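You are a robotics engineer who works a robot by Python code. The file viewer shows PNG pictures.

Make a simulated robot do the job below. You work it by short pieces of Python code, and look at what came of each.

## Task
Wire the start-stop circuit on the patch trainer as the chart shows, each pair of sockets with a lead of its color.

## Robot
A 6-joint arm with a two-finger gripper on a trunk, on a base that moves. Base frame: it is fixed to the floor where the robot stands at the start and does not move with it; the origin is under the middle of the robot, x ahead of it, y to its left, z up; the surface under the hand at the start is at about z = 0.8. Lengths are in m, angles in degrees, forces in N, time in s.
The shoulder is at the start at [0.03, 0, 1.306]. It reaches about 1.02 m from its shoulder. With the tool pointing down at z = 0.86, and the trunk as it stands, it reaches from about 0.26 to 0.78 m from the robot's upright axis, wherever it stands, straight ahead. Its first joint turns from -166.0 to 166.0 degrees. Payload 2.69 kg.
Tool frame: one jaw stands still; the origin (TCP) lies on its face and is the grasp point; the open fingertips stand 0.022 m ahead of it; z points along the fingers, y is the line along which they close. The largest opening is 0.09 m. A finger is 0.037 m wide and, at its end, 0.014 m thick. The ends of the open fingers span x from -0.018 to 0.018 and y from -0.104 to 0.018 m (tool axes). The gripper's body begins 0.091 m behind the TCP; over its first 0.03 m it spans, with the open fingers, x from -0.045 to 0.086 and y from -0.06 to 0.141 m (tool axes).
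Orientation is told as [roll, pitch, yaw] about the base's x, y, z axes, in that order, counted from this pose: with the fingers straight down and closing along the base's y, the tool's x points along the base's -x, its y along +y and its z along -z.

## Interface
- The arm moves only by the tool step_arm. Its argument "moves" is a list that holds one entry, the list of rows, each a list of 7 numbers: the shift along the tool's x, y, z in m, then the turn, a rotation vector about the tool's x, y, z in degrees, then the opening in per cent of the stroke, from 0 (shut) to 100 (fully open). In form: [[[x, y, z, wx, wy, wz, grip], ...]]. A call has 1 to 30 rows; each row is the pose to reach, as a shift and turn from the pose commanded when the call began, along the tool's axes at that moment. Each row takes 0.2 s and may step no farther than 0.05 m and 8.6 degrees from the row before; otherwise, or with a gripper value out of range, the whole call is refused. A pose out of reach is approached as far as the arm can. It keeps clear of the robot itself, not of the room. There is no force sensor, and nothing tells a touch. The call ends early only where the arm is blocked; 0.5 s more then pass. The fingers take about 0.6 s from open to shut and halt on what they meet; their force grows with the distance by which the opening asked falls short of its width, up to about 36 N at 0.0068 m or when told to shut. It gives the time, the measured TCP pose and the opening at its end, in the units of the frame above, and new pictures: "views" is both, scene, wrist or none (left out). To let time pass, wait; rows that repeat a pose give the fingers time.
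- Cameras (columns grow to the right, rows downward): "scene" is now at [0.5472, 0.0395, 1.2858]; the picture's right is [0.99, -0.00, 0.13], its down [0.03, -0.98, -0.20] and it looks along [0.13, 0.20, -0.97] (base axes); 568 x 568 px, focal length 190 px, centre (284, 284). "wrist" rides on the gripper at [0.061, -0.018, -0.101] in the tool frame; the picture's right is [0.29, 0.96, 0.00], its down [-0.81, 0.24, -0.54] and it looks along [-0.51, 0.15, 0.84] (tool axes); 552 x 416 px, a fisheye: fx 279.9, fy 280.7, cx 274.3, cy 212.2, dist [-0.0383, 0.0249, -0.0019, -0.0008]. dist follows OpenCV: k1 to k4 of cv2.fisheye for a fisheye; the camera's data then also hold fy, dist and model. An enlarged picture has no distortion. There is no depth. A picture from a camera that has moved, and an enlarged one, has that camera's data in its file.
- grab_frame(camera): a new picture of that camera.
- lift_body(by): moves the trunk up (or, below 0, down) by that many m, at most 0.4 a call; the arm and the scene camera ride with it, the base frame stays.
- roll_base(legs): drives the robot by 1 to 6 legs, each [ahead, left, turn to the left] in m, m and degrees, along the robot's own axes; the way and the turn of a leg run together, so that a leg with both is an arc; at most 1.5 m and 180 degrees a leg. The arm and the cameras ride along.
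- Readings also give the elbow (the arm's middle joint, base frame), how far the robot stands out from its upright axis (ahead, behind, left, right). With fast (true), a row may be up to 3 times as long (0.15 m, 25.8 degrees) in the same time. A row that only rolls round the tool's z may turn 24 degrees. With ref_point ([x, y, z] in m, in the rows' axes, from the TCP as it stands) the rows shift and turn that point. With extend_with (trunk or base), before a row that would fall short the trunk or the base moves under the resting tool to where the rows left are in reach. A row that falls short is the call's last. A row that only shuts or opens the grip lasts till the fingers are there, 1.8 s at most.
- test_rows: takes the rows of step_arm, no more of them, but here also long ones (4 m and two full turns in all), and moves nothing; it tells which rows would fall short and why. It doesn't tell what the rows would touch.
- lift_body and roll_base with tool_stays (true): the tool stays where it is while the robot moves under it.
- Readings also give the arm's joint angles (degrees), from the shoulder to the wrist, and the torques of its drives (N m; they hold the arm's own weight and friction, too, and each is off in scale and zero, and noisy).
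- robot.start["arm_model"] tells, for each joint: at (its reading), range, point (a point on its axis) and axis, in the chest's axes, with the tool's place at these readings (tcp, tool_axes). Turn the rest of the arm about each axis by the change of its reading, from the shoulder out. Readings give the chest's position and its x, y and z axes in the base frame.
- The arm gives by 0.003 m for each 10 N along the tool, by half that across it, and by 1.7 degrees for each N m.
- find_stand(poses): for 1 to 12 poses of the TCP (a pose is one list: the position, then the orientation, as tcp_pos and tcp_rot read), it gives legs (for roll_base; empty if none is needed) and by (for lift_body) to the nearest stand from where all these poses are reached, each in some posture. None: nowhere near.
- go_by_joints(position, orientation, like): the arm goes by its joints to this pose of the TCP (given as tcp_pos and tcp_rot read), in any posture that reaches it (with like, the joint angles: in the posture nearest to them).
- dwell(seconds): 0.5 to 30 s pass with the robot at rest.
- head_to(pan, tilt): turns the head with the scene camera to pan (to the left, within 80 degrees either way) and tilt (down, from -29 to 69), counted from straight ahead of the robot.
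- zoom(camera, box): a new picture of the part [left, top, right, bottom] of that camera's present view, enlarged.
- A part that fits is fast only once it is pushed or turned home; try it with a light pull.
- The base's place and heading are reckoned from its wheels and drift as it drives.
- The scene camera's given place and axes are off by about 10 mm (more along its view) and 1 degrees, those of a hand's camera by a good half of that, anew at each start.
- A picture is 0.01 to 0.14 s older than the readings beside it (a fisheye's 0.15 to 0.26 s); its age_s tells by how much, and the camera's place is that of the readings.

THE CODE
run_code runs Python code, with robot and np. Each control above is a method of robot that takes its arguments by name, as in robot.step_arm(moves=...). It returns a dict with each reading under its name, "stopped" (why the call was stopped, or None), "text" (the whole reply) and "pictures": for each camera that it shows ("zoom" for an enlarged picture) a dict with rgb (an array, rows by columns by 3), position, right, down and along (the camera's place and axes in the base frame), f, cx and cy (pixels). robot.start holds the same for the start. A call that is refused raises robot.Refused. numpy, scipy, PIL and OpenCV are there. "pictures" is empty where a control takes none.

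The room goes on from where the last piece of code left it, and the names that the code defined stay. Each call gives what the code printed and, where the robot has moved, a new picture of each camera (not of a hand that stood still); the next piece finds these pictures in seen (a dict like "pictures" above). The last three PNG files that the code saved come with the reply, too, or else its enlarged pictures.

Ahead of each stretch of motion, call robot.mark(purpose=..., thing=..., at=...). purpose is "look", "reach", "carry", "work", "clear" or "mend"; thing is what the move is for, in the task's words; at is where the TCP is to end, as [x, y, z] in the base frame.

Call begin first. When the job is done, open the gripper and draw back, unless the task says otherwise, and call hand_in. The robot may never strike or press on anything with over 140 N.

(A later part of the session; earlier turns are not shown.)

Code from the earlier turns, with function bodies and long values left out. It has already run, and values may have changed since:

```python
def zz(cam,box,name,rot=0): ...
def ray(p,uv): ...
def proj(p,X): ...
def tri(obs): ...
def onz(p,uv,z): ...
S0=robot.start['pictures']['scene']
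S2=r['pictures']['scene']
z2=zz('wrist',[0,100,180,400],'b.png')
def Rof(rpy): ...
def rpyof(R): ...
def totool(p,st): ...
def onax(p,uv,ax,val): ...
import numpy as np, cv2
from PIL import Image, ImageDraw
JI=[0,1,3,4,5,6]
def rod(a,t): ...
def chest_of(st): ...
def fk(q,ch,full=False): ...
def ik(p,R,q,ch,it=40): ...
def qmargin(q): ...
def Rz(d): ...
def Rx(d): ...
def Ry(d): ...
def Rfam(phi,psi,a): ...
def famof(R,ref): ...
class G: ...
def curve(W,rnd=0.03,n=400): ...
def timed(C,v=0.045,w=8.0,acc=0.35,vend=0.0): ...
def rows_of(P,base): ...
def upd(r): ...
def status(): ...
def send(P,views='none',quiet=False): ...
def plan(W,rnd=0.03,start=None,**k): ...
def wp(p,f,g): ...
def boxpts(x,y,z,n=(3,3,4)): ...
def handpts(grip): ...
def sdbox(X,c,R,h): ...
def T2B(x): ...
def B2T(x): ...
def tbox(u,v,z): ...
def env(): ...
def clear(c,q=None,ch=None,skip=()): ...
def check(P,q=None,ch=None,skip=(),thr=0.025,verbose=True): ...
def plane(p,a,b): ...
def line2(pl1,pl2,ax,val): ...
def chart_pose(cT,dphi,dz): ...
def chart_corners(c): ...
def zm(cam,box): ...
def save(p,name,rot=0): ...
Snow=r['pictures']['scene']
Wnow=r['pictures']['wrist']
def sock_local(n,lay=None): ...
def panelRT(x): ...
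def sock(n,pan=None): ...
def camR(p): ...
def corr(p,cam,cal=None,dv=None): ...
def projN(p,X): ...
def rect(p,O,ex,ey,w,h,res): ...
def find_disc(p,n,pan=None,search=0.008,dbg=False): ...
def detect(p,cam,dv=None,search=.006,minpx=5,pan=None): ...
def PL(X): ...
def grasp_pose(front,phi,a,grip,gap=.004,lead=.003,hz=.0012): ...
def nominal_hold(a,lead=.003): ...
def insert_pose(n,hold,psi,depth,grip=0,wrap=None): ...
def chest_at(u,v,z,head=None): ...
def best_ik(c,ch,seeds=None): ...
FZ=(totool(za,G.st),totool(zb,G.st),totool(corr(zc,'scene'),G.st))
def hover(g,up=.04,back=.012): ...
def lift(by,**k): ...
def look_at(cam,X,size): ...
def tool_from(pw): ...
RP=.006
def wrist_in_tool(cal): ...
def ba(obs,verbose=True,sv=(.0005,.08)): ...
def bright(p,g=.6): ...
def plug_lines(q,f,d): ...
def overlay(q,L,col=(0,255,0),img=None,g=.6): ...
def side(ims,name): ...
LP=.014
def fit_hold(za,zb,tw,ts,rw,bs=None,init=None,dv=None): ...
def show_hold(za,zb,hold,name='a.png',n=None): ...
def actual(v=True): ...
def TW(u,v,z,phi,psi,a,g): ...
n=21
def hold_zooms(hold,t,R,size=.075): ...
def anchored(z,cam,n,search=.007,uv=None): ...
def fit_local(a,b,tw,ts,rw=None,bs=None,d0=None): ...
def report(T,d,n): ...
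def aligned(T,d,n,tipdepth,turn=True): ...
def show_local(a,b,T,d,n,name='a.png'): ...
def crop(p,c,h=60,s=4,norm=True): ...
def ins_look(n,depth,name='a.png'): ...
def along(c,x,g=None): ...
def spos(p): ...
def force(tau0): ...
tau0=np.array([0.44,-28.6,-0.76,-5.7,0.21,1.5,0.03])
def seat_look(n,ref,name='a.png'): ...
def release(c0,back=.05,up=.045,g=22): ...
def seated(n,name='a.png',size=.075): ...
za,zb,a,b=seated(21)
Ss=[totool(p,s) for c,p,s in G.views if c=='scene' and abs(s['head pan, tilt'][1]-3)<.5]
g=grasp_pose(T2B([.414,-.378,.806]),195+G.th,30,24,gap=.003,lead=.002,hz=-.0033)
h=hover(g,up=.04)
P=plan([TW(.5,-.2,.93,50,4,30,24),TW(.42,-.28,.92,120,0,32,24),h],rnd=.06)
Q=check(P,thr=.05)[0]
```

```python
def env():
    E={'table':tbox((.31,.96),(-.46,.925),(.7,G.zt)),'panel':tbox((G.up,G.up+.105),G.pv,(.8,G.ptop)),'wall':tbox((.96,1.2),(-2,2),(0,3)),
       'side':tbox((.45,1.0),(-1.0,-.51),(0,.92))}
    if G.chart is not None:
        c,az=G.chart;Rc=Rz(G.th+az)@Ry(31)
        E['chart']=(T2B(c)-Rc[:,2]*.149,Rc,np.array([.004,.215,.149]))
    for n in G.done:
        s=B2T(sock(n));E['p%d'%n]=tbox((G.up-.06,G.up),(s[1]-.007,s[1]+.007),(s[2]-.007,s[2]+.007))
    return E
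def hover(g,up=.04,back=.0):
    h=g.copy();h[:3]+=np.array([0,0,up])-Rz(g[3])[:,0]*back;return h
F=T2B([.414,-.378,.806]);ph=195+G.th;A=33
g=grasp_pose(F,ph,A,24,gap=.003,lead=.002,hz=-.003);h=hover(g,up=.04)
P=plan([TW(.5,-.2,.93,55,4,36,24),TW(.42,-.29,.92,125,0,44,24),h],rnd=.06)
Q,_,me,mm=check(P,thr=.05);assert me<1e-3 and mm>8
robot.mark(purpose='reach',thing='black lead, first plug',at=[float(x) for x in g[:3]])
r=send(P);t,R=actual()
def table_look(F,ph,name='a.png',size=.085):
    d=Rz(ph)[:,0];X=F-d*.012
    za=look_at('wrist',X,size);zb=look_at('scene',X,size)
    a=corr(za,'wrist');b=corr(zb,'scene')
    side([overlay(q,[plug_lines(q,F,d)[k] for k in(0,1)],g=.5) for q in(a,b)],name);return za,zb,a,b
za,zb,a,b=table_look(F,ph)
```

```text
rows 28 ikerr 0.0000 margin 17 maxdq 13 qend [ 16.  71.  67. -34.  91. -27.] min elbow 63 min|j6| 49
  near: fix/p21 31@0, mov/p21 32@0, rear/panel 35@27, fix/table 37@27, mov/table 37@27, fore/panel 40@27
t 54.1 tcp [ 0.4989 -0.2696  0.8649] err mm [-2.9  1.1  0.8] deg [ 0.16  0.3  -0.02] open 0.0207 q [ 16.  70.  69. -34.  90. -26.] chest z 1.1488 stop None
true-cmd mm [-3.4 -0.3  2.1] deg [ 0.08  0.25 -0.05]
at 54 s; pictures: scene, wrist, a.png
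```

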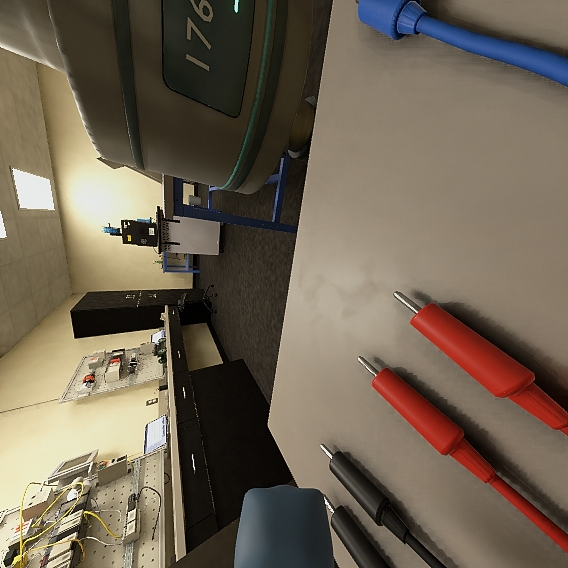

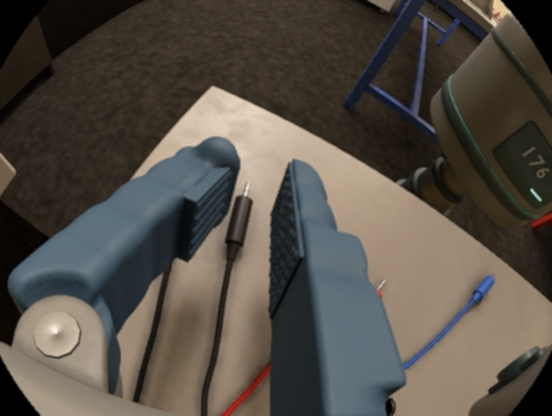

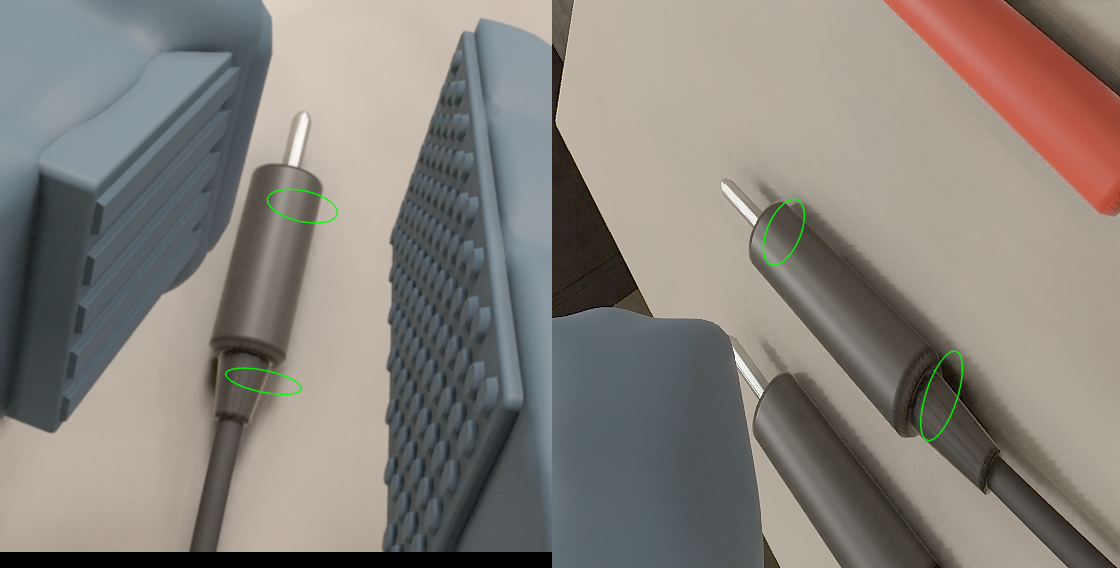

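```python
lib8=r'''
def locate(a,b,tw,bw,ts=None,bs=None,z=.806,ref=None):
    T=onz(a,tw,z);B=onz(a,bw,z);d=T-B;L=np.linalg.norm(d);d/=L;ph=np.degrees(np.arctan2(d[1],d[0]))
    ref=G.cmd[3] if ref is None else ref;ph=ref+(ph-ref+180)%360-180
    msg='wrist: tip %s len %.1f phi(table) %.1f'%(B2T(T),L*1000,ph-G.th)
    if ts is not None:
        T2=onz(b,ts,z);B2=onz(b,bs,z);d2=T2-B2;X=tri([(a,tw),(b,ts)])[0];Y=tri([(a,bw),(b,bs)])[0]
        msg+=' | scene: diff mm %s phi %.1f | stereo z %.4f %.4f'%(np.round((T2-T)*1000,1),ref+(np.degrees(np.arctan2(d2[1],d2[0]))-ref+180)%360-180-G.th,X[2],Y[2])
    print(msg);return T-d*LP,ph
def grab(F,ph,A,gap=.003,lead=.002,hz=-.0033,op=24,zc=None):
    g=grasp_pose(F,ph,A,op,gap=gap,lead=lead,hz=hz);g[:2]-=G.off[:2]
    u=g.copy();u[2]+=.018
    P=plan([u,g],rnd=.008,v=.016);tau0=np.array(G.st['joint torques'])
    c=g.copy();c[:3]-=Rfam(*c[3:6])[:,1]*(gap-.001);c1=c.copy();c1[6]=19;c2=c.copy();c2[6]=0
    P=np.vstack([P,[c1,c2]]);check(P,skip=(('fix','table'),('mov','table')),thr=.02)
    r=send(P);t,R=actual();print('force',np.round(force(tau0),1))
    return t,R
def force(tau0):
    p,R,P,A=fk(G.q,G.ch,True);J=np.array([np.cross(A[i],p-P[i]) for i in JI]);dt=(np.array(G.st['joint torques'])-tau0)[JI]
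    w=np.array([1,1,1,2,2,0.])
    return np.linalg.lstsq(J*w[:,None],dt*w,rcond=None)[0]@panelRT(G.pan)[0]
def typ_hold(A):
    f,p=nominal_hold(A,.0015);up=np.array([p[2],0,-p[0]]);f=f+up*.0037;f[1]=-.0085;p=p+[0,-.07,0]
    return f,p/np.linalg.norm(p)
def hold_look(hold,name='a.png'):
    t,R=actual(False);X=t+R@hold[0];d=R@hold[1]
    za=look_at('wrist',X-d*.008,.06);zb=look_at('scene',X+d*.008,.045)
    side([overlay(q,plug_lines(q,X,d),g=.5) for q in(corr(za,'wrist'),corr(zb,'scene'))],name);return za,zb
'''
open('/workdir/lib8.py','w').write(lib8);exec(lib8)
F,ph=locate(a,b,(304,113),(232,421),(173,181),(440,471))
t,R=grab(F,ph,A)
hold=typ_hold(A);za,zb=hold_look(hold)
```

```text
wrist: tip [ 0.3978 -0.3856  0.806 ] len 55.8 phi(table) 194.9 | scene: diff mm [0.6 1.1 0. ] phi 193.7 | stereo z 0.8054 0.8063
rows 7 ikerr 0.0000 margin 24 maxdq 2 qend [ 16.  76.  63. -34.  90. -26.] min elbow 63 min|j6| 90
  near: 
t 56.4 tcp [ 0.501  -0.2773  0.8246] err mm [-3.3 -0.5  0.8] deg [ 0.33 -0.17 -0.21] open 0.0082 q [ 16.  75.  65. -34.  89. -26.] chest z 1.1488 stop None
true-cmd mm [-2.9 -1.4  2.1] deg [ 0.32 -0.03 -0.21]
force [-0.5  1.  -0.5]
at 56 s; pictures: scene, wrist, a.png
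```

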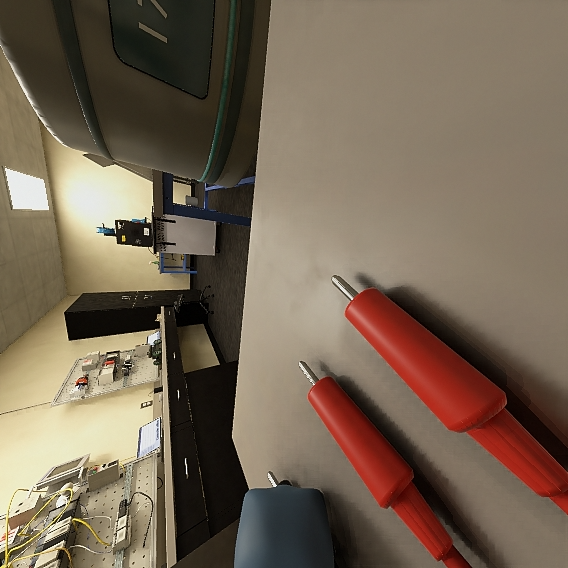

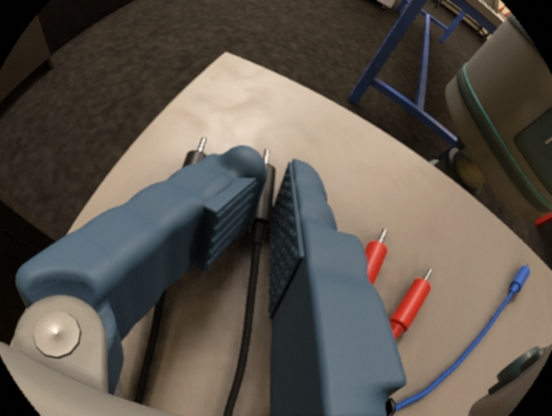

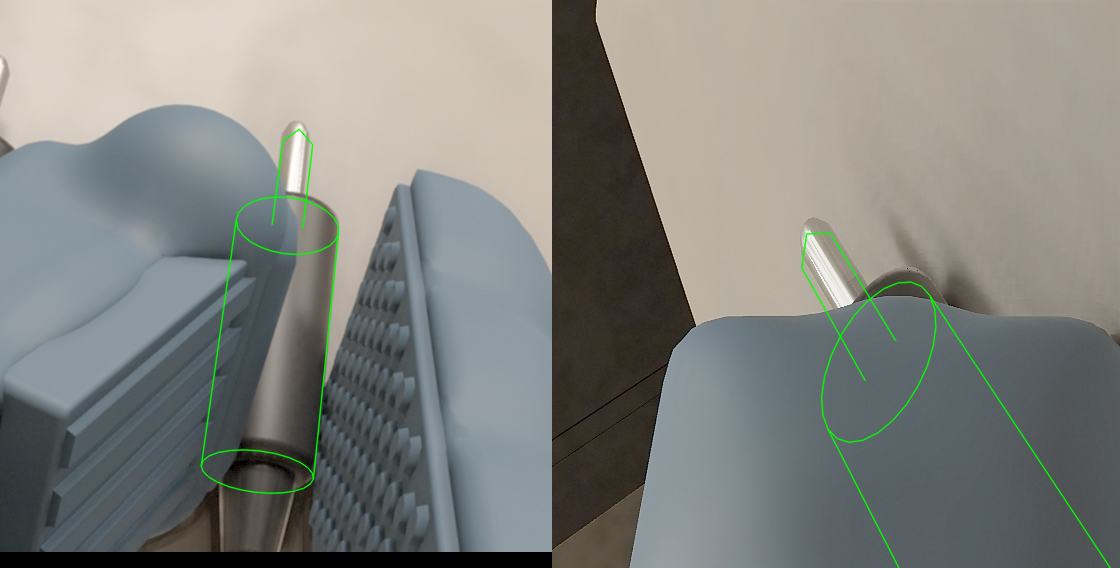

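```python
lib9=r'''
def pre_look(n,name='a.png',depth=-.007):
    t,R=actual(False);Rp=panelRT(G.pan)[0];Te=sock(n)+Rp[:,0]*depth
    za=look_at('wrist',Te-Rp[:,0]*.014,.065);zb=look_at('scene',Te,.045)
    a=anchored(za,'wrist',n);b=anchored(zb,'scene',n);print()
    ims=[]
    for q in(a,b):
        tt=np.linspace(0,2*np.pi,33)[:,None]
        im=overlay(q,[sock(n)+G.rdisc*(np.cos(tt)*Rp[:,1]+np.sin(tt)*Rp[:,2])],(255,0,255),g=.6);ims.append(im)
    side(ims,name)
    Tg=t+R@(G.hold[0]+G.hold[1]*LP)
    side([crop(za,projN(corr(za,'wrist'),Tg)[0]+[0,10],50),crop(zb,projN(b,Tg)[0]+[8,15],50)],'b.png')
    G.tau0=np.array(G.st['joint torques']);G.za,G.zb,G.a,G.b=za,zb,a,b
    return za,zb,a,b
def carry_to(n,hold,psi,via,lift=.06,tipgap=.007,go=True,thing=None,off=None,rnd=.05,app=.05):
    G.hold=hold;s=insert_pose(n,hold,psi,LP+tipgap);s2=insert_pose(n,hold,psi,LP+tipgap+app);s2[2]+=.01
    off=np.array([-.0028,.0005,.0012]) if off is None else off;s[:3]-=off
    c=G.cmd.copy();c[2]+=lift
    P=plan(([c] if lift else [])+via+[s2,s],rnd=rnd)
    Q,w,me,mm=check(P,thr=.02,skip=(('fix','table'),('mov','table')))
    if not go: return P,Q
    assert me<1e-3 and mm>5 and min(v[0] for v in w.values())>.003
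    robot.mark(purpose='carry',thing=thing or 'plug for socket %d'%n,at=[float(x) for x in insert_pose(n,hold,psi,0)[:3]])
    send(P);return pre_look(n)
def along(c,x,g=None):
    c=c.copy();c[:3]+=panelRT(G.pan)[0][:,0]*x
    if g is not None:c[6]=g
    return c
def spos(n):
    p=robot.grab_frame(camera='scene')['pictures']['scene'];return (corr(p,'scene')['position']-sock(n))@panelRT(G.pan)[0]*1000
'''
open('/workdir/lib9.py','w').write(lib9);exec(lib9)
hold=fit_hold(za,zb,(297,123),(262,223),(260,462),(297,297),init=hold)
n=22
za,zb,a,b=carry_to(n,hold,0,[TW(.43,-.27,.915,115,0,42,0)],thing='black lead, plug for socket 22')
```

```text
hold f mm [ 0.8 -8.8 36.2] alpha 30.6 yaw -4.5 res [-1.7  3.3 -3.5 -0.1 -0.  -1.2  1.2]
rows 29 ikerr 0.0000 margin 9 maxdq 14 qend [ 14.  54. 112. 155.  46.   7.] min elbow 62 min|j6| 46
  near: mov/p21 15@28
t 63.7 tcp [ 0.6984 -0.0953  0.8809] err mm [-3.6  0.4  1.4] deg [ 0.14  0.16 -0.19] open 0.0082 q [ 14.  54. 113. 155.  47.   7.] chest z 1.1501 stop None
wrist disc off mm [-1.7  1.6] inl 62; scene disc off mm [0.2 0.2] inl 67;
at 64 s; pictures: scene, wrist, a.png, b.png
```

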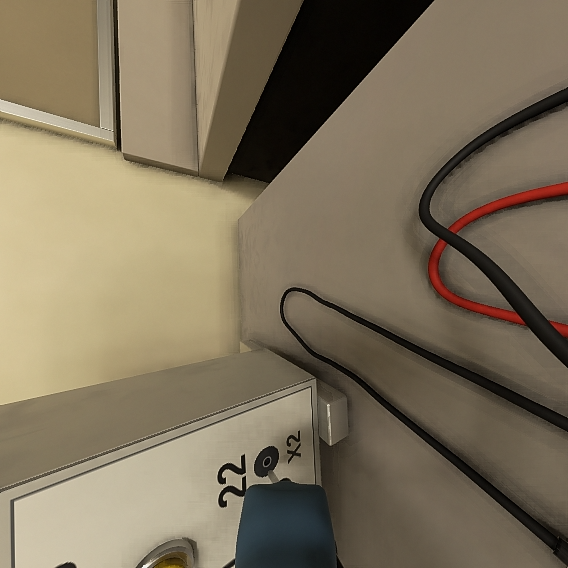

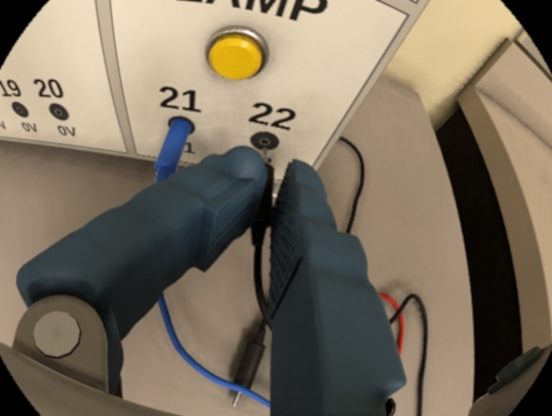

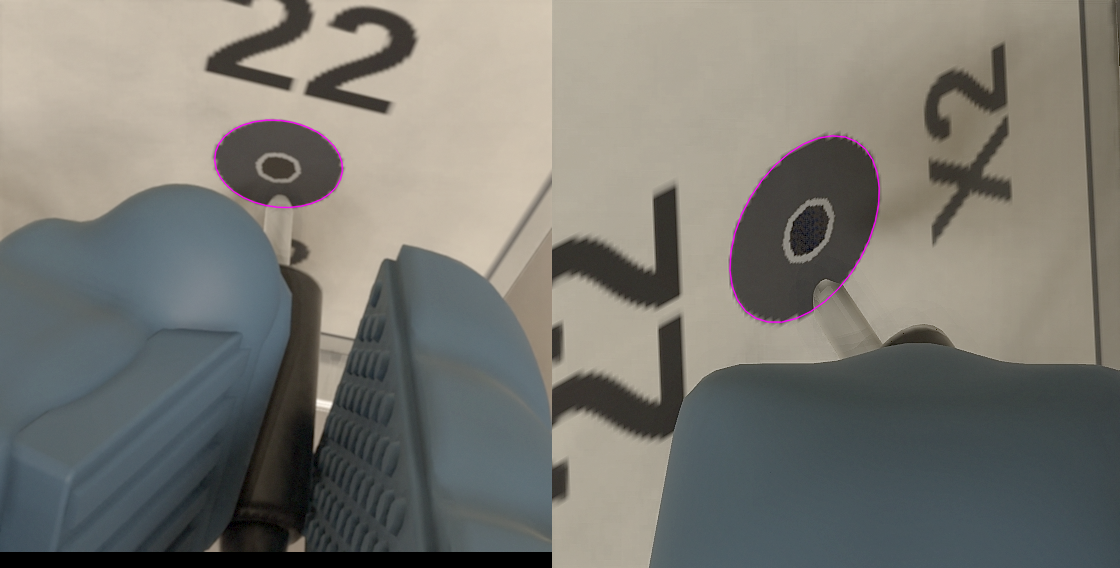

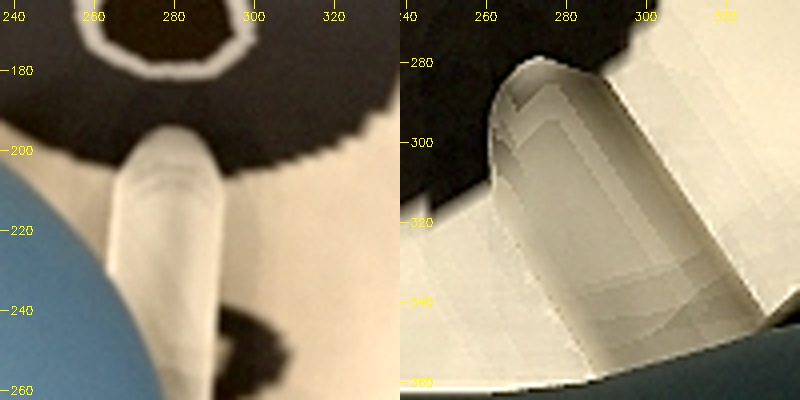

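```python
lib10=r'''
def release(c0,back=.05,up=.045,g=22):
    c0=c0.copy();R=Rfam(*c0[3:6]);n_=panelRT(G.pan)[0][:,0];upv=R[:,0]-n_*(R[:,0]@n_);upv/=np.linalg.norm(upv)
    c1=c0.copy();c1[6]=g;c2=c1.copy();c2[:3]+=R[:,1]*.003
    c3=c2.copy();c3[:3]+=-n_*back+upv*up
    return np.vstack([[c0,c1,c2],plan([c3],start=c2,v=.03)])
def seated(n,name='a.png',size=.075):
    Rp=panelRT(G.pan)[0];Te=sock(n)+Rp[:,0]*LP;X=sock(n)-Rp[:,0]*.015
    za=look_at('wrist',X,size);zb=look_at('scene',X,size)
    a=anchored(za,'wrist',n,search=.005);b=anchored(zb,'scene',n,search=.003);print()
    show_local(a,b,Te,Rp[:,0],n,name);return za,zb,a,b
def insert(n,color,tw,ts,rw,bs,press=.005,let_go=True,**rel):
    a,b=G.a,G.b;Rp=panelRT(G.pan)[0];nrm=Rp[:,0]
    T,d=fit_local(a,b,tw,ts,rw,bs);report(T,d,n);e=Rp.T@(T-sock(n));ang=np.degrees(np.arccos(d@nrm))
    if np.hypot(e[1],e[2])>.004 or ang>6 or e[0]>-.002 or e[0]<-.013:
        show_local(a,b,T,d,n);G.T,G.d=T,d;print('not inserted: check first');return False
    d_=d+(nrm-d)*.25;d_/=np.linalg.norm(d_)
    G.home=aligned(T,d_,n,LP);s0=spos(n);dep=lambda:e[0]*1000+(spos(n)-s0)[0]-turn
    # the head camera's own shift from turning about the tip
    dR=Rfam(*G.home[3:6])@Rfam(*G.cmd[3:6]).T;v=b['position']-T;turn=((dR@v-v)@nrm)*1000
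    robot.mark(purpose='work',thing='%s plug into socket %d'%(color,n),at=[float(x) for x in G.home[:3]])
    x1=min(-.003,(e[0]-.002)/2)
    send([aligned(T,d_,n,x) for x in(x1,-.002,0,.0035,.007)],quiet=True)
    D=dep();print('fed: depth %.1f force'%D,np.round(force(G.tau0),1),G.st['opening'])
    if D<2.8: print('pin did not enter');seated(n);return False
    send([along(G.home,x) for x in(-.003,.001,press,press)],quiet=True)
    D=dep();Fp=force(G.tau0);print('pressed: depth %.1f force'%D,np.round(Fp,1),G.st['opening'])
    if D<12.3 or Fp[0]<11: print('not sure that it is home');seated(n);return False
    x=press-(Fp[0]+4.5)/2500
    send([along(G.home,(press+x)/2),along(G.home,x),along(G.home,x)],quiet=True)
    D2=dep();Fq=force(G.tau0);print('pulled: depth %.1f force'%D2,np.round(Fq,1))
    if Fq[0]>-2.2 and D2>D-1.2:
        x-=(Fq[0]+4.5)/2800;send([along(G.home,x)]*2,quiet=True);D2=dep();Fq=force(G.tau0);print('pulled: depth %.1f force'%D2,np.round(Fq,1))
    G.neutral=x-Fq[0]/2800
    if D2<D-1.2 or Fq[0]>-1.5: print('pull test unclear');seated(n);return False
    if let_go: let_go_(n,color,**rel)
    return True
def let_go_(n,color,**rel):
    P=release(along(G.home,G.neutral),**rel)
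    robot.mark(purpose='clear',thing='%s plug in socket %d'%(color,n),at=[float(x) for x in P[-1][:3]])
    send(P);G.done[n]=color;seated(n)
'''
open('/workdir/lib10.py','w').write(lib10);exec(lib10)
insert(22,'black',(279,197),(270,284),(258,522),(308,350))
```

```text
res [-0.   1.1 -1.2  0.6  0.6  0.4 -0.1 -1.1  1. ]
tip: depth -6.7 left -0.3 up 1.7 mm; axis left 2.1 up 1.6 deg
fed: depth 7.1 force [ 3.6 -1.4 -0.5] 0.0081
pressed: depth 15.1 force [15.  -0.4 -2.1] 0.0081
pulled: depth 14.4 force [-10.4   2.2   2.2]
t 69.0 tcp [ 0.6735 -0.1054  0.9244] err mm [-1.4 -0.2  0.6] deg [-0.04 -0.03 -0.11] open 0.019 q [ 15.  46. 119. 155.  44.   7.] chest z 1.1501 stop None
wrist disc off mm [-1.  2.] inl 45; scene disc off mm [0.1 0.4] inl 53;
at 69 s; pictures: scene, wrist, a.png
```

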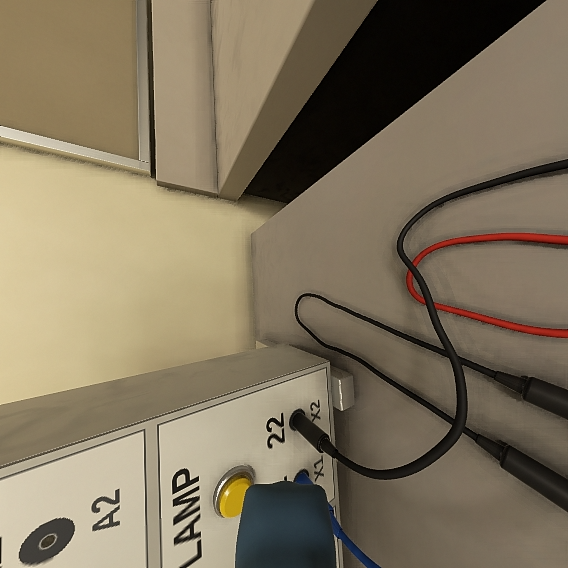

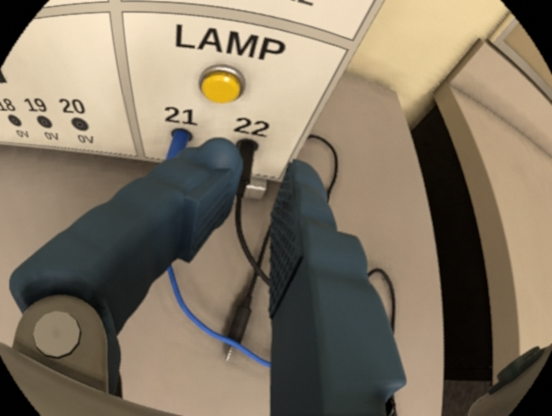

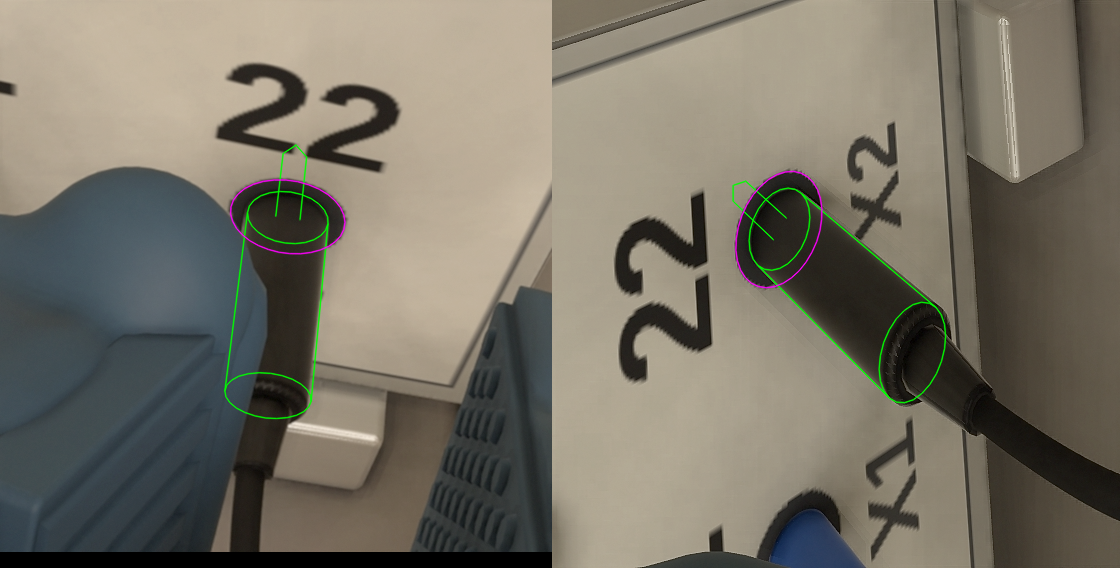

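```python
exec(lib10.replace('/2500','/3200'));lib10=lib10.replace('/2500','/3200');open('/workdir/lib10.py','w').write(lib10)
Sx=corr(G.fr['scene'],'scene');Wx=corr(G.fr['wrist'],'wrist')
print('R2a tip',B2T(onz(Wx,(226,360),.806)),'boot',B2T(onz(Sx,(476,435),.806)),'R2b boot',B2T(onz(Sx,(497,374),.806)))
print('blue',[B2T(onz(Wx,uv,.808))[:2] for uv in[(185,310),(205,333),(235,345),(268,364)]])
h=TW(.60,-.232,.90,171,0,88,24)
P=plan([TW(.55,-.21,.95,45,0,45,24),TW(.55,-.22,.94,120,0,75,24),h],rnd=.06)
Q,w_,me,mm=check(P,thr=.04);print(np.round(Q[::4][:,JI]))
```

```text
R2a tip [ 0.5654 -0.2239  0.806 ] boot [ 0.6221 -0.242   0.806 ] R2b boot [ 0.6112 -0.2799  0.806 ]
blue [array([ 0.6014, -0.1892]), array([ 0.5854, -0.2062]), array([ 0.5783, -0.23  ]), array([ 0.5642, -0.2568])]
rows 26 ikerr 0.0000 margin 13 maxdq 14 qend [ 10.  50.  87.  -1.  45. -12.] min elbow 87 min|j6| 42
  near: head/panel -21@16, mov/p22 30@0, fix/p22 31@0, mov/p21 35@0
[[ 16.  46. 118. 151.  44.   9.]
 [ 25.  43. 114.  98.  43.  30.]
 [ 27.  43. 104.  57.  52.  44.]
 [ 22.  46.  91.  31.  60.  44.]
 [ 16.  47.  88.  13.  60.  32.]
 [ 12.  48.  87.   3.  54.  12.]
 [ 10.  50.  87.  -1.  46. -10.]]
at 69 s; pictures: none, as the robot has not moved
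```

```python
h=TW(.585,-.245,.895,174,0,88,24)
P=plan([TW(.51,-.21,.95,50,0,45,24),TW(.48,-.23,.93,130,0,75,24),TW(.52,-.24,.91,170,0,86,24),h],rnd=.05)
Q,w_,me,mm=check(P,thr=.04);assert me<1e-3 and mm>8 and min(v[0] for v in w_.values())>.015
robot.mark(purpose='reach',thing='second black lead, plug by the panel',at=[float(x) for x in T2B([.592,-.258,.82])])
r=send(P);t,R=actual()
def ortho(p,cam,u,v,w,h,res,z=.806,g=.6):
    im=rect(corr(p,cam),T2B([u,v,z]),-Rz(G.th)[:,1],-Rz(G.th)[:,0],w,h,res)
    im=np.ascontiguousarray((255*(im/255.)**g).astype(np.uint8));Hh,Ww=im.shape[:2];st=.05 if res>.0004 else .02
    for x in np.arange(np.ceil((v-w/2)/st)*st,v+w/2,st):
        X=int(round(Ww//2-(x-v)/res));cv2.line(im,(X,0),(X,7),(255,255,0),1);cv2.putText(im,'%.2f'%x,(X-16,18),0,.36,(255,255,0),1)
    for y in np.arange(np.ceil((u-h/2)/st)*st,u+h/2,st):
        Y=int(round(Hh//2-(y-u)/res));cv2.line(im,(0,Y),(7,Y),(255,255,0),1);cv2.putText(im,'%.2f'%y,(9,Y+4),0,.36,(255,255,0),1)
    return im
G.fr['scene']=robot.grab_frame(camera='scene')['pictures']['scene']
side([ortho(G.fr['wrist'],'wrist',.56,-.24,.44,.46,.0008),ortho(G.fr['scene'],'scene',.56,-.24,.44,.46,.0008)],'a.png')
```

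```text
rows 27 ikerr 0.0000 margin 13 maxdq 14 qend [ 12.  49.  89.  -1.  44. -16.] min elbow 89 min|j6| 43
  near: mov/p22 31@0, fix/p22 32@0, head/panel 33@26, mov/p21 35@0
t 75.1 tcp [ 0.6193 -0.1291  0.8949] err mm [-1.7 -0.2 -0.1] deg [0.17 0.32 0.09] open 0.0209 q [ 12.  49.  90.  -1.  44. -17.] chest z 1.1501 stop None
true-cmd mm [-2.  -0.9  0.2] deg [ 0.23  0.37 -0.  ]
at 75 s; pictures: scene, wrist, a.png
```

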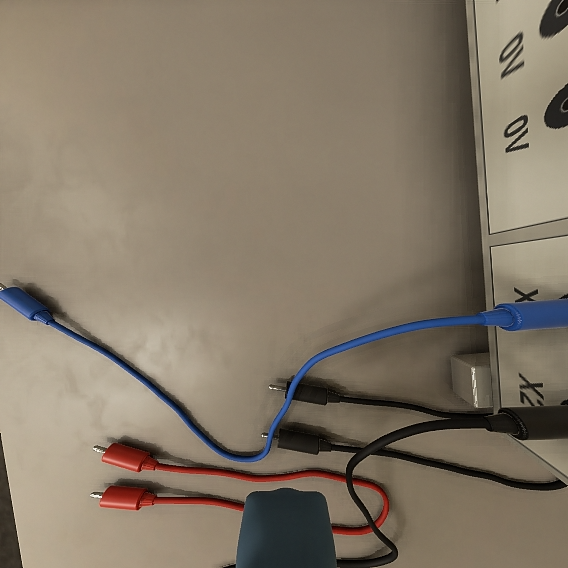

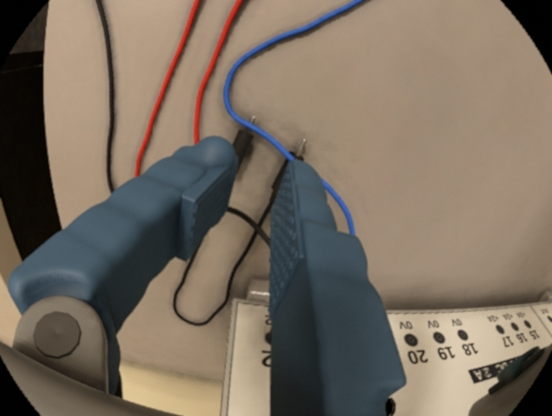

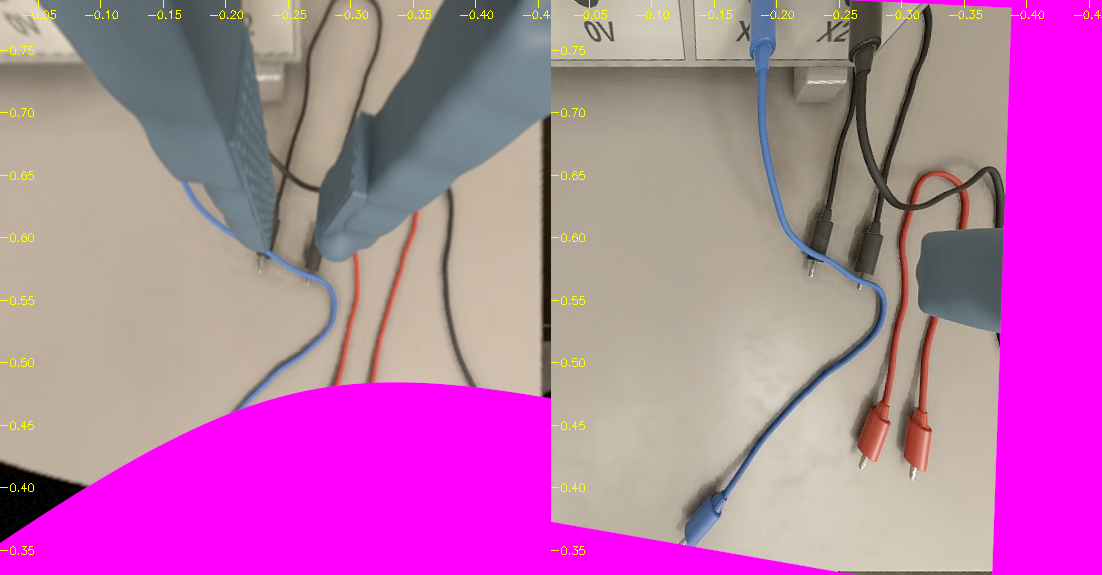

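```python
F=T2B([.574,-.268,.806]);ph=171+G.th
za,zb,a,b=table_look(F,ph,size=.11)
```

```text
at 75 s; pictures: a.png
```

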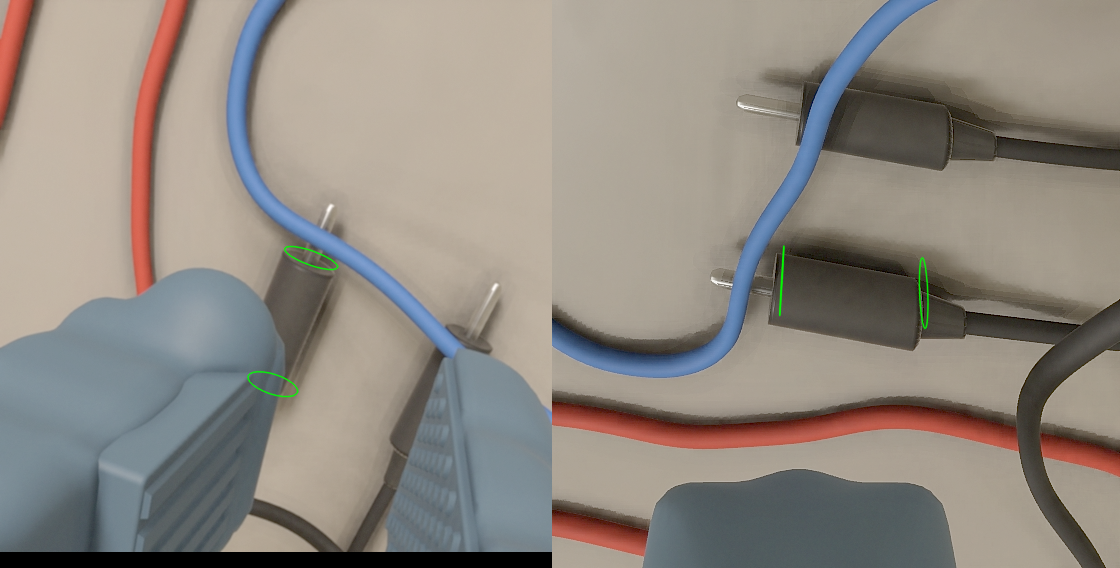

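```python
T=onz(b,(159,277),.806);B=onz(b,(413,322),.806);d=(T-B)/np.linalg.norm(T-B);ph=np.degrees(np.arctan2(d[1],d[0]))%360
print(B2T(T),B2T(onz(a,(331,205),.806)),ph-G.th)
T=(T+onz(a,(331,205),.806))/2
Rv=Rfam(ph,0,90);p=T-d*(LP+.028)+Rv[:,1]*(RP+.003);p[2]=.8215;p[:2]-=G.off[:2]
g=wp(p,(ph,0,90),23);u=g.copy();u[2]+=.025
c=g.copy();c[:3]-=Rv[:,1]*.002;c1=c.copy();c1[6]=19;c2=c.copy();c2[6]=0
P=np.vstack([plan([u,g],rnd=.01,v=.02),[c1,c2]]);check(P,thr=.03)
tau0=np.array(G.st['joint torques']);send(P);actual();print(force(tau0))
```

```text
[ 0.5585 -0.2664  0.806 ] [ 0.5624 -0.2653  0.806 ] 165.7160353115883
rows 9 ikerr 0.0000 margin 58 maxdq 2 qend [ 14.  59.  83.   0.  39. -10.] min elbow 83 min|j6| 39
  near: fix/table -1@6, mov/table -1@6, head/panel 6@6, head/p21 14@6
t 77.5 tcp [ 0.643  -0.1472  0.8224] err mm [-2.2  1.3  0.9] deg [ 0.1  -0.01 -0.02] open 0.0 q [ 14.  58.  84.   0.  38. -11.] chest z 1.1501 stop None
true-cmd mm [-3.   0.2  1.7] deg [ 0.24  0.09 -0.13]
[0.0134 0.3417 2.2477]
at 78 s; pictures: scene, wrist
```

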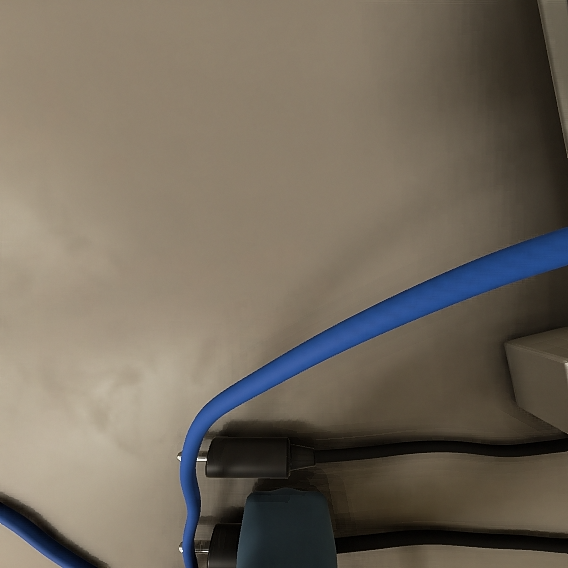

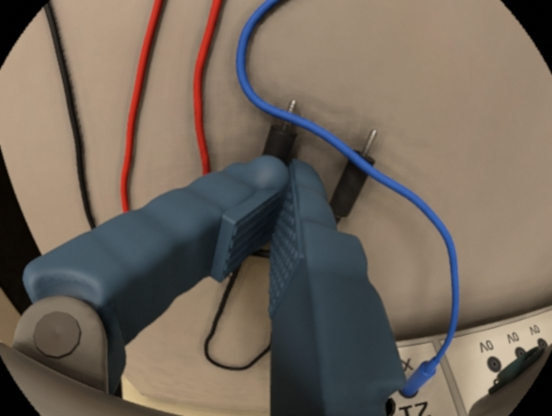

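```python
t,R=actual()
F=T-d*LP
za=look_at('wrist',F-d*.005,.07);zb=look_at('scene',F-d*.01,.07)
a=corr(za,'wrist');b=corr(zb,'scene')
side([overlay(q,plug_lines(q,F,d),g=.45) for q in(a,b)],'a.png')
print(R.T@(F-t),R.T@d)
```

```text
true-cmd mm [-3.   0.2  1.7] deg [ 0.24  0.09 -0.13]
[ 0.027  -0.0082  0.0172] [ 1.     -0.0023  0.0018]
at 78 s; pictures: a.png
```

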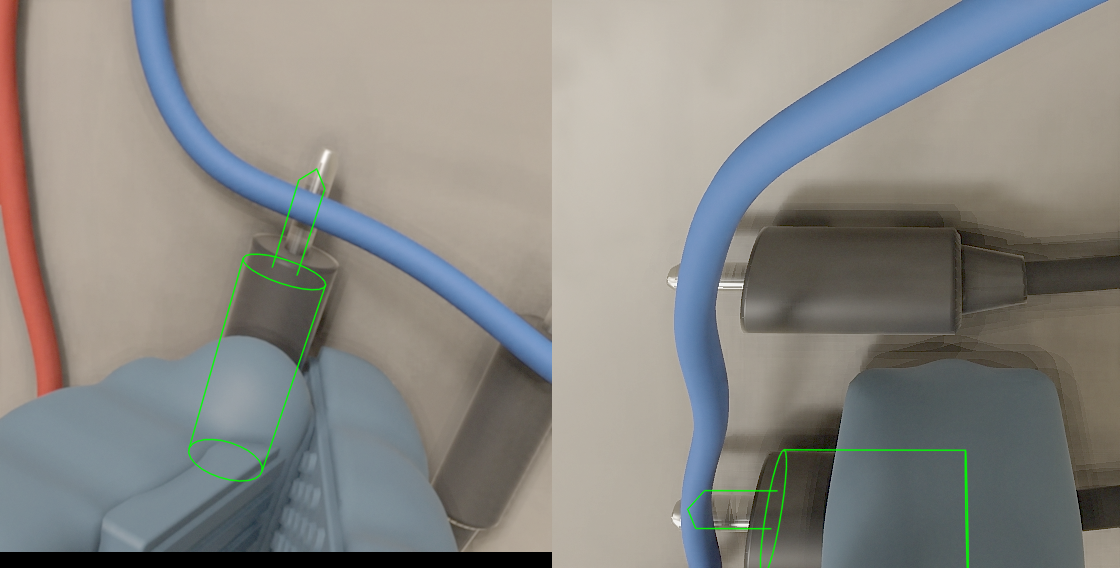

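```python
wt=wrist_in_tool(G.cal['wrist'])
def wcam(z): 
    q=dict(z);q.update({k:wt[k] for k in('position','right','down','along')});return q
qc=wcam(za);qo=wcam(z2);q31=wcam(FZ[0])
for x in(.01,.014,.018,.022):
    print(x,'closed cap',onax(qc,(247,395),0,x),'top',onax(qc,(247,336),0,x),'| 31mm cap',onax(q31,(283,140),0,x),'| open cap',onax(qo,(226,76),0,x))
print('closed pad tip corner',[onax(qc,(267,440),1,y) for y in(-.002,-.004)],'base',[onax(qc,(133,538),0,x) for x in(.0125,.016)])
print('strip ends on fixed face',onax(qc,(311,385),1,0),onax(qc,(304,432),1,0),'fixed tip corner',onax(qc,(313,360),1,0))
zc=look_at('wrist',t+R@[0,-.005,.005],.045);Image.fromarray(bright(zc,.4)).resize((828,828),Image.LANCZOS).save('a.png')
```

```text
0.01 closed cap [ 0.01   -0.0085  0.0115] top [ 0.01   -0.0089  0.0345] | 31mm cap [ 0.01   -0.0448  0.0189] | open cap [ 0.01   -0.0996 -0.0089]
0.014 closed cap [ 0.014  -0.0095  0.0025] top [ 0.014  -0.0099  0.0237] | 31mm cap [ 0.014  -0.0429  0.0093] | open cap [ 0.014  -0.0934 -0.0162]
0.018 closed cap [ 0.018  -0.0106 -0.0064] top [ 0.018  -0.0109  0.0129] | 31mm cap [ 0.018  -0.041  -0.0002] | open cap [ 0.018  -0.0871 -0.0235]
0.022 closed cap [ 0.022  -0.0116 -0.0154] top [ 0.022  -0.0119  0.0021] | 31mm cap [ 0.022  -0.0391 -0.0098] | open cap [ 0.022  -0.0809 -0.0309]
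closed pad tip corner [array([-0.0015, -0.002 ,  0.0223]), array([ 0.0049, -0.004 ,  0.0095])] base [array([ 0.0125, -0.0199, -0.0332]), array([ 0.016 , -0.02  , -0.0382])]
strip ends on fixed face [0.0136 0.     0.0128] [0.0094 0.     0.0058] fixed tip corner [0.0153 0.     0.0181]
at 78 s; pictures: a.png
```

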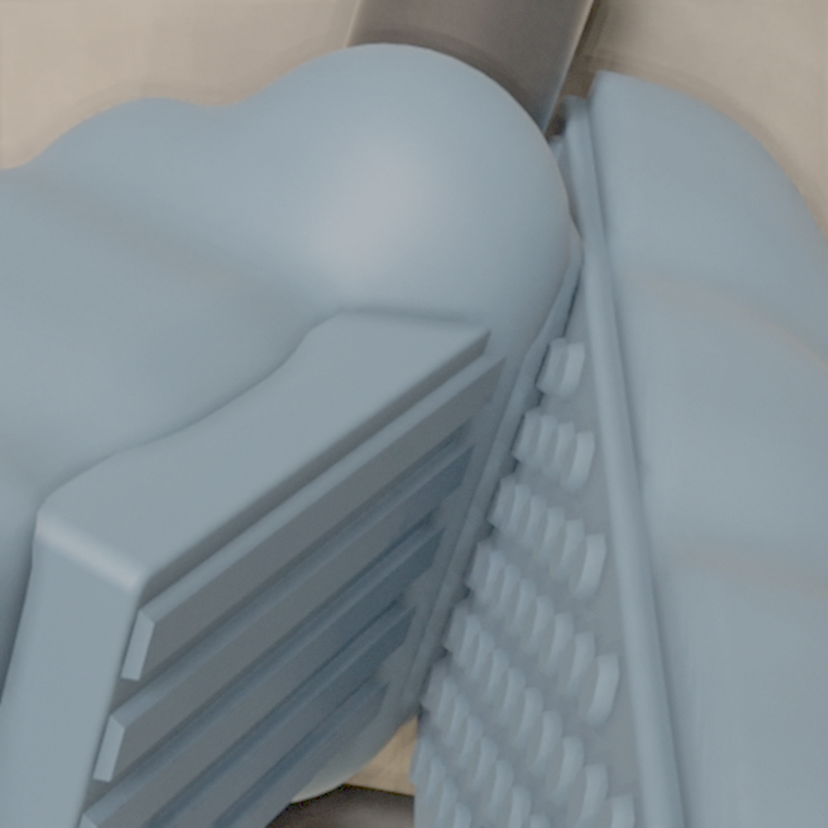

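```python
robot.mark(purpose='mend',thing='second black lead, plug by the panel',at=[float(x) for x in G.cmd[:3]])
c0=G.cmd.copy();Rc=Rfam(*c0[3:6]);piv=c0[:3]+Rc@[0,0,.022]
def rolled(psi,dz,g,dx=0,dy=0):
    f=(c0[3],psi,90);return wp(piv+Rc@[dx,dy,0]+[0,0,dz]-Rfam(*f)@[0,0,.022],f,g)
P=np.array([rolled(0,.002,22),rolled(-5,.003,22,.001,.0005),rolled(-11,.003,22,.002,.001),rolled(-16,.001,21,.003,.001),rolled(-16,-.001,20,.003,.001)])
check(P,thr=.03)
tau0=np.array(G.st['joint torques']);send(P);t,R=actual();print(force(tau0))
za=look_at('wrist',F-d*.005,.07);zb=look_at('scene',F-d*.01,.07)
side([overlay(q,plug_lines(q,F,d),g=.45) for q in(corr(za,'wrist'),corr(zb,'scene'))],'a.png')
print(R.T@(F-t),(t+R@[0,0,.022])[2])
```

```text
rows 5 ikerr 0.0000 margin 57 maxdq 8 qend [ 20.  61.  79.  21.  47. -32.] min elbow 79 min|j6| 39
  near: mov/table -11@4, fix/table -2@4, head/panel 6@0, head/p21 16@0
t 79.2 tcp [ 0.6394 -0.1549  0.8231] err mm [-2.5 -1.5  3.5] deg [-0.49  0.13 -0.22] open 0.0168 q [ 20.  60.  80.  21.  46. -32.] chest z 1.1505 stop None
true-cmd mm [-2.4 -2.5  3.2] deg [-0.34 -0.02 -0.23]
[ 0.0964  0.277  -5.661 ]
[ 0.0247 -0.0049  0.0161] 0.8016772185925174
at 79 s; pictures: scene, wrist, a.png
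```

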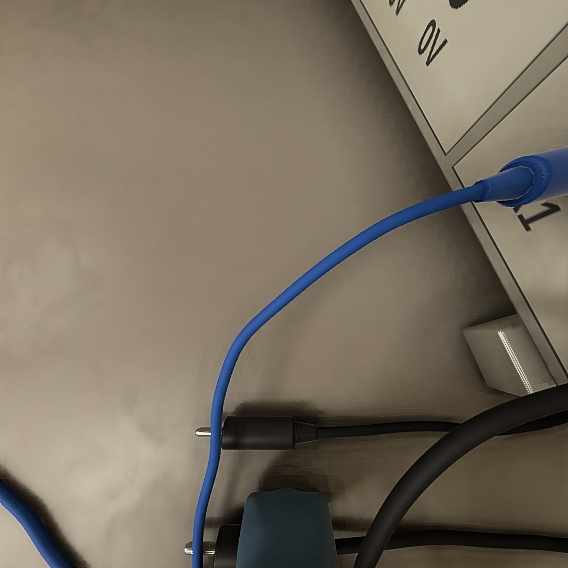

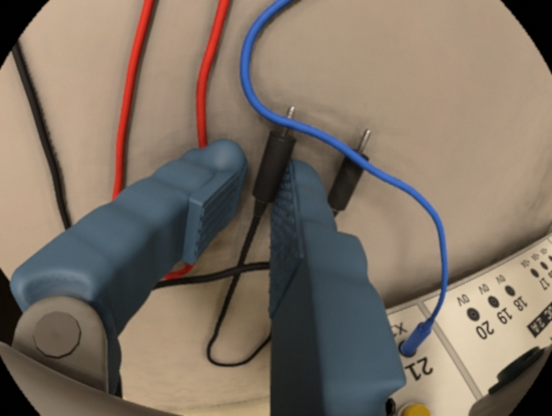

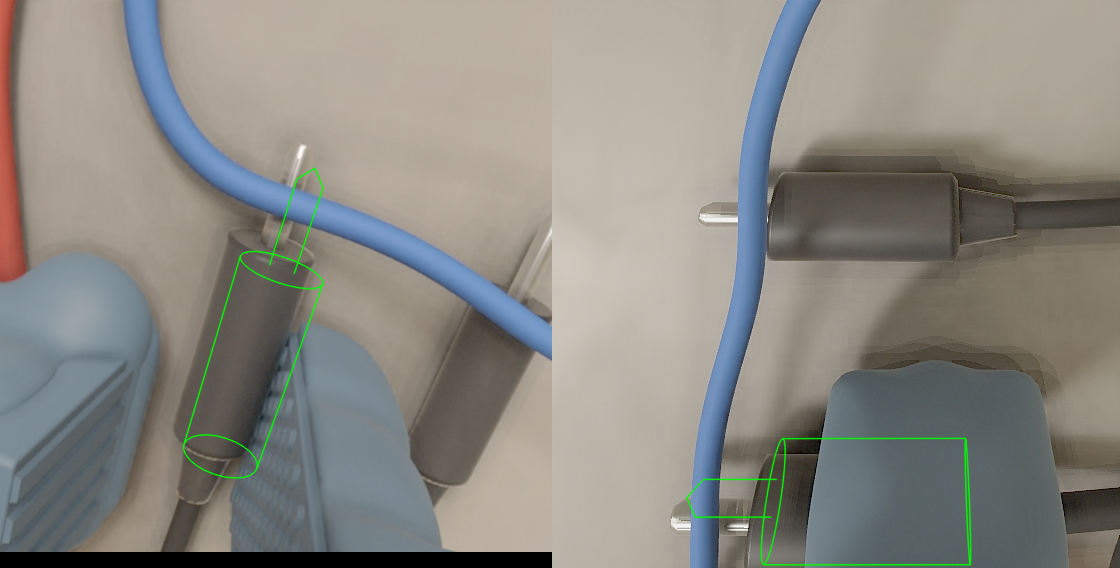

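```python
c=G.cmd.copy();c[6]=0
send([c]);t,R=actual();print(force(tau0))
za=look_at('wrist',F-d*.005,.07);zb=look_at('scene',F-d*.01,.07)
side([bright(za,.45),bright(zb,.45)],'a.png')
```

```text
t 79.9 tcp [ 0.6399 -0.1549  0.8208] err mm [-2.  -1.5  1.2] deg [ 0.2  -0.01 -0.22] open 0.0062 q [ 20.  60.  80.  22.  46. -33.] chest z 1.1506 stop None
true-cmd mm [-2.3 -0.7  2.6] deg [ 0.3   0.04 -0.24]
[-1.4397  1.1859 -2.5619]
at 80 s; pictures: scene, wrist, a.png
```

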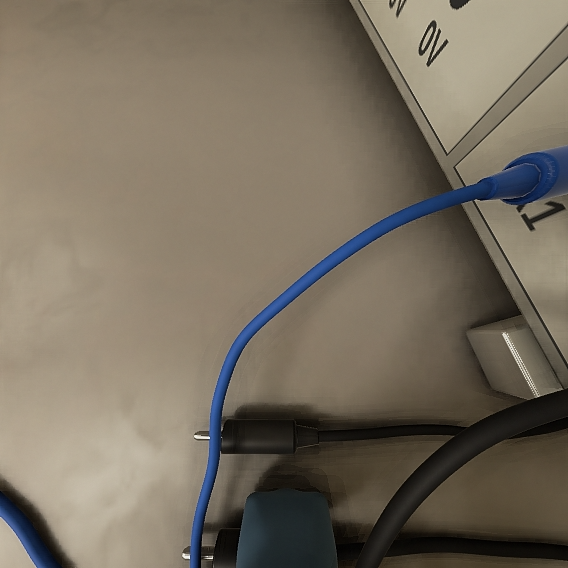

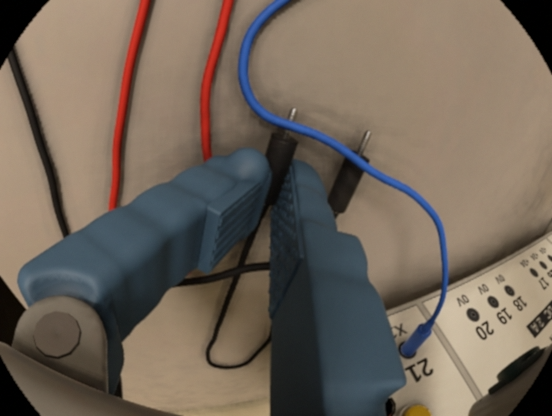

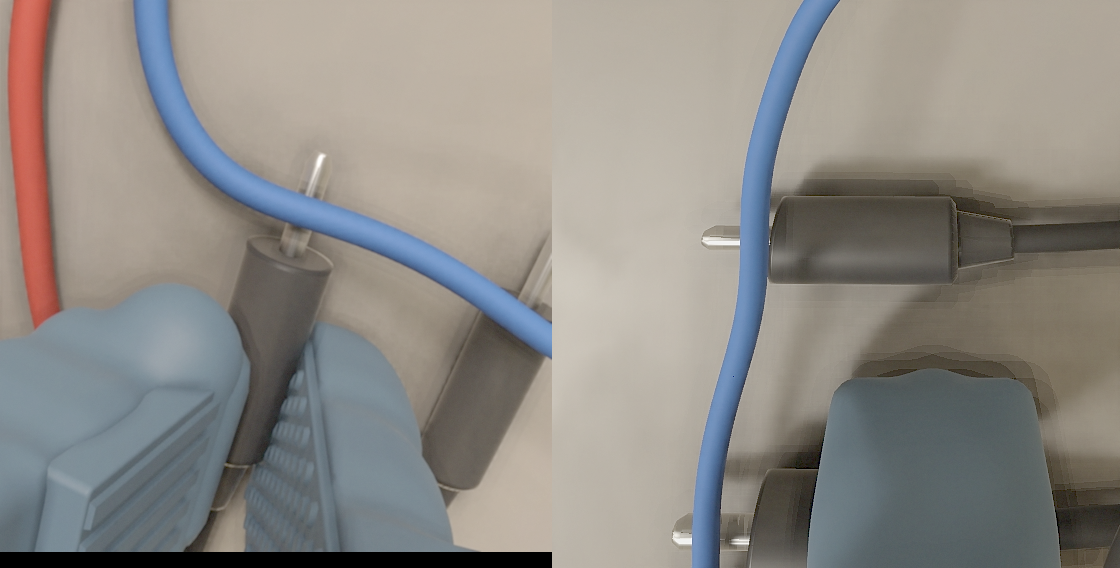

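```python
robot.mark(purpose='carry',thing='second black lead, to the free middle of the table',at=[float(x) for x in T2B([.42,.2,.82])])
c=G.cmd.copy();c1=c.copy();c1[:3]+=-d*.012+[0,0,.008];c2=c.copy();c2[:3]+=-d*.010+[0,0,.045]
P=plan([c1,c2],rnd=.005,v=.02);check(P,thr=.03);send(P)
```

```text
rows 5 ikerr 0.0000 margin 56 maxdq 2 qend [ 20.  58.  78.  20.  51. -30.] min elbow 76 min|j6| 47
  near: mov/table -3@0, fix/table 1@0, head/panel 11@1
t 81.4 tcp [ 0.6498 -0.1532  0.8652] err mm [-2.1  0.8  0.6] deg [ 0.21  0.19 -0.22] open 0.0062 q [ 20.  57.  79.  20.  50. -30.] chest z 1.1506 stop None
at 81 s; pictures: scene, wrist
```

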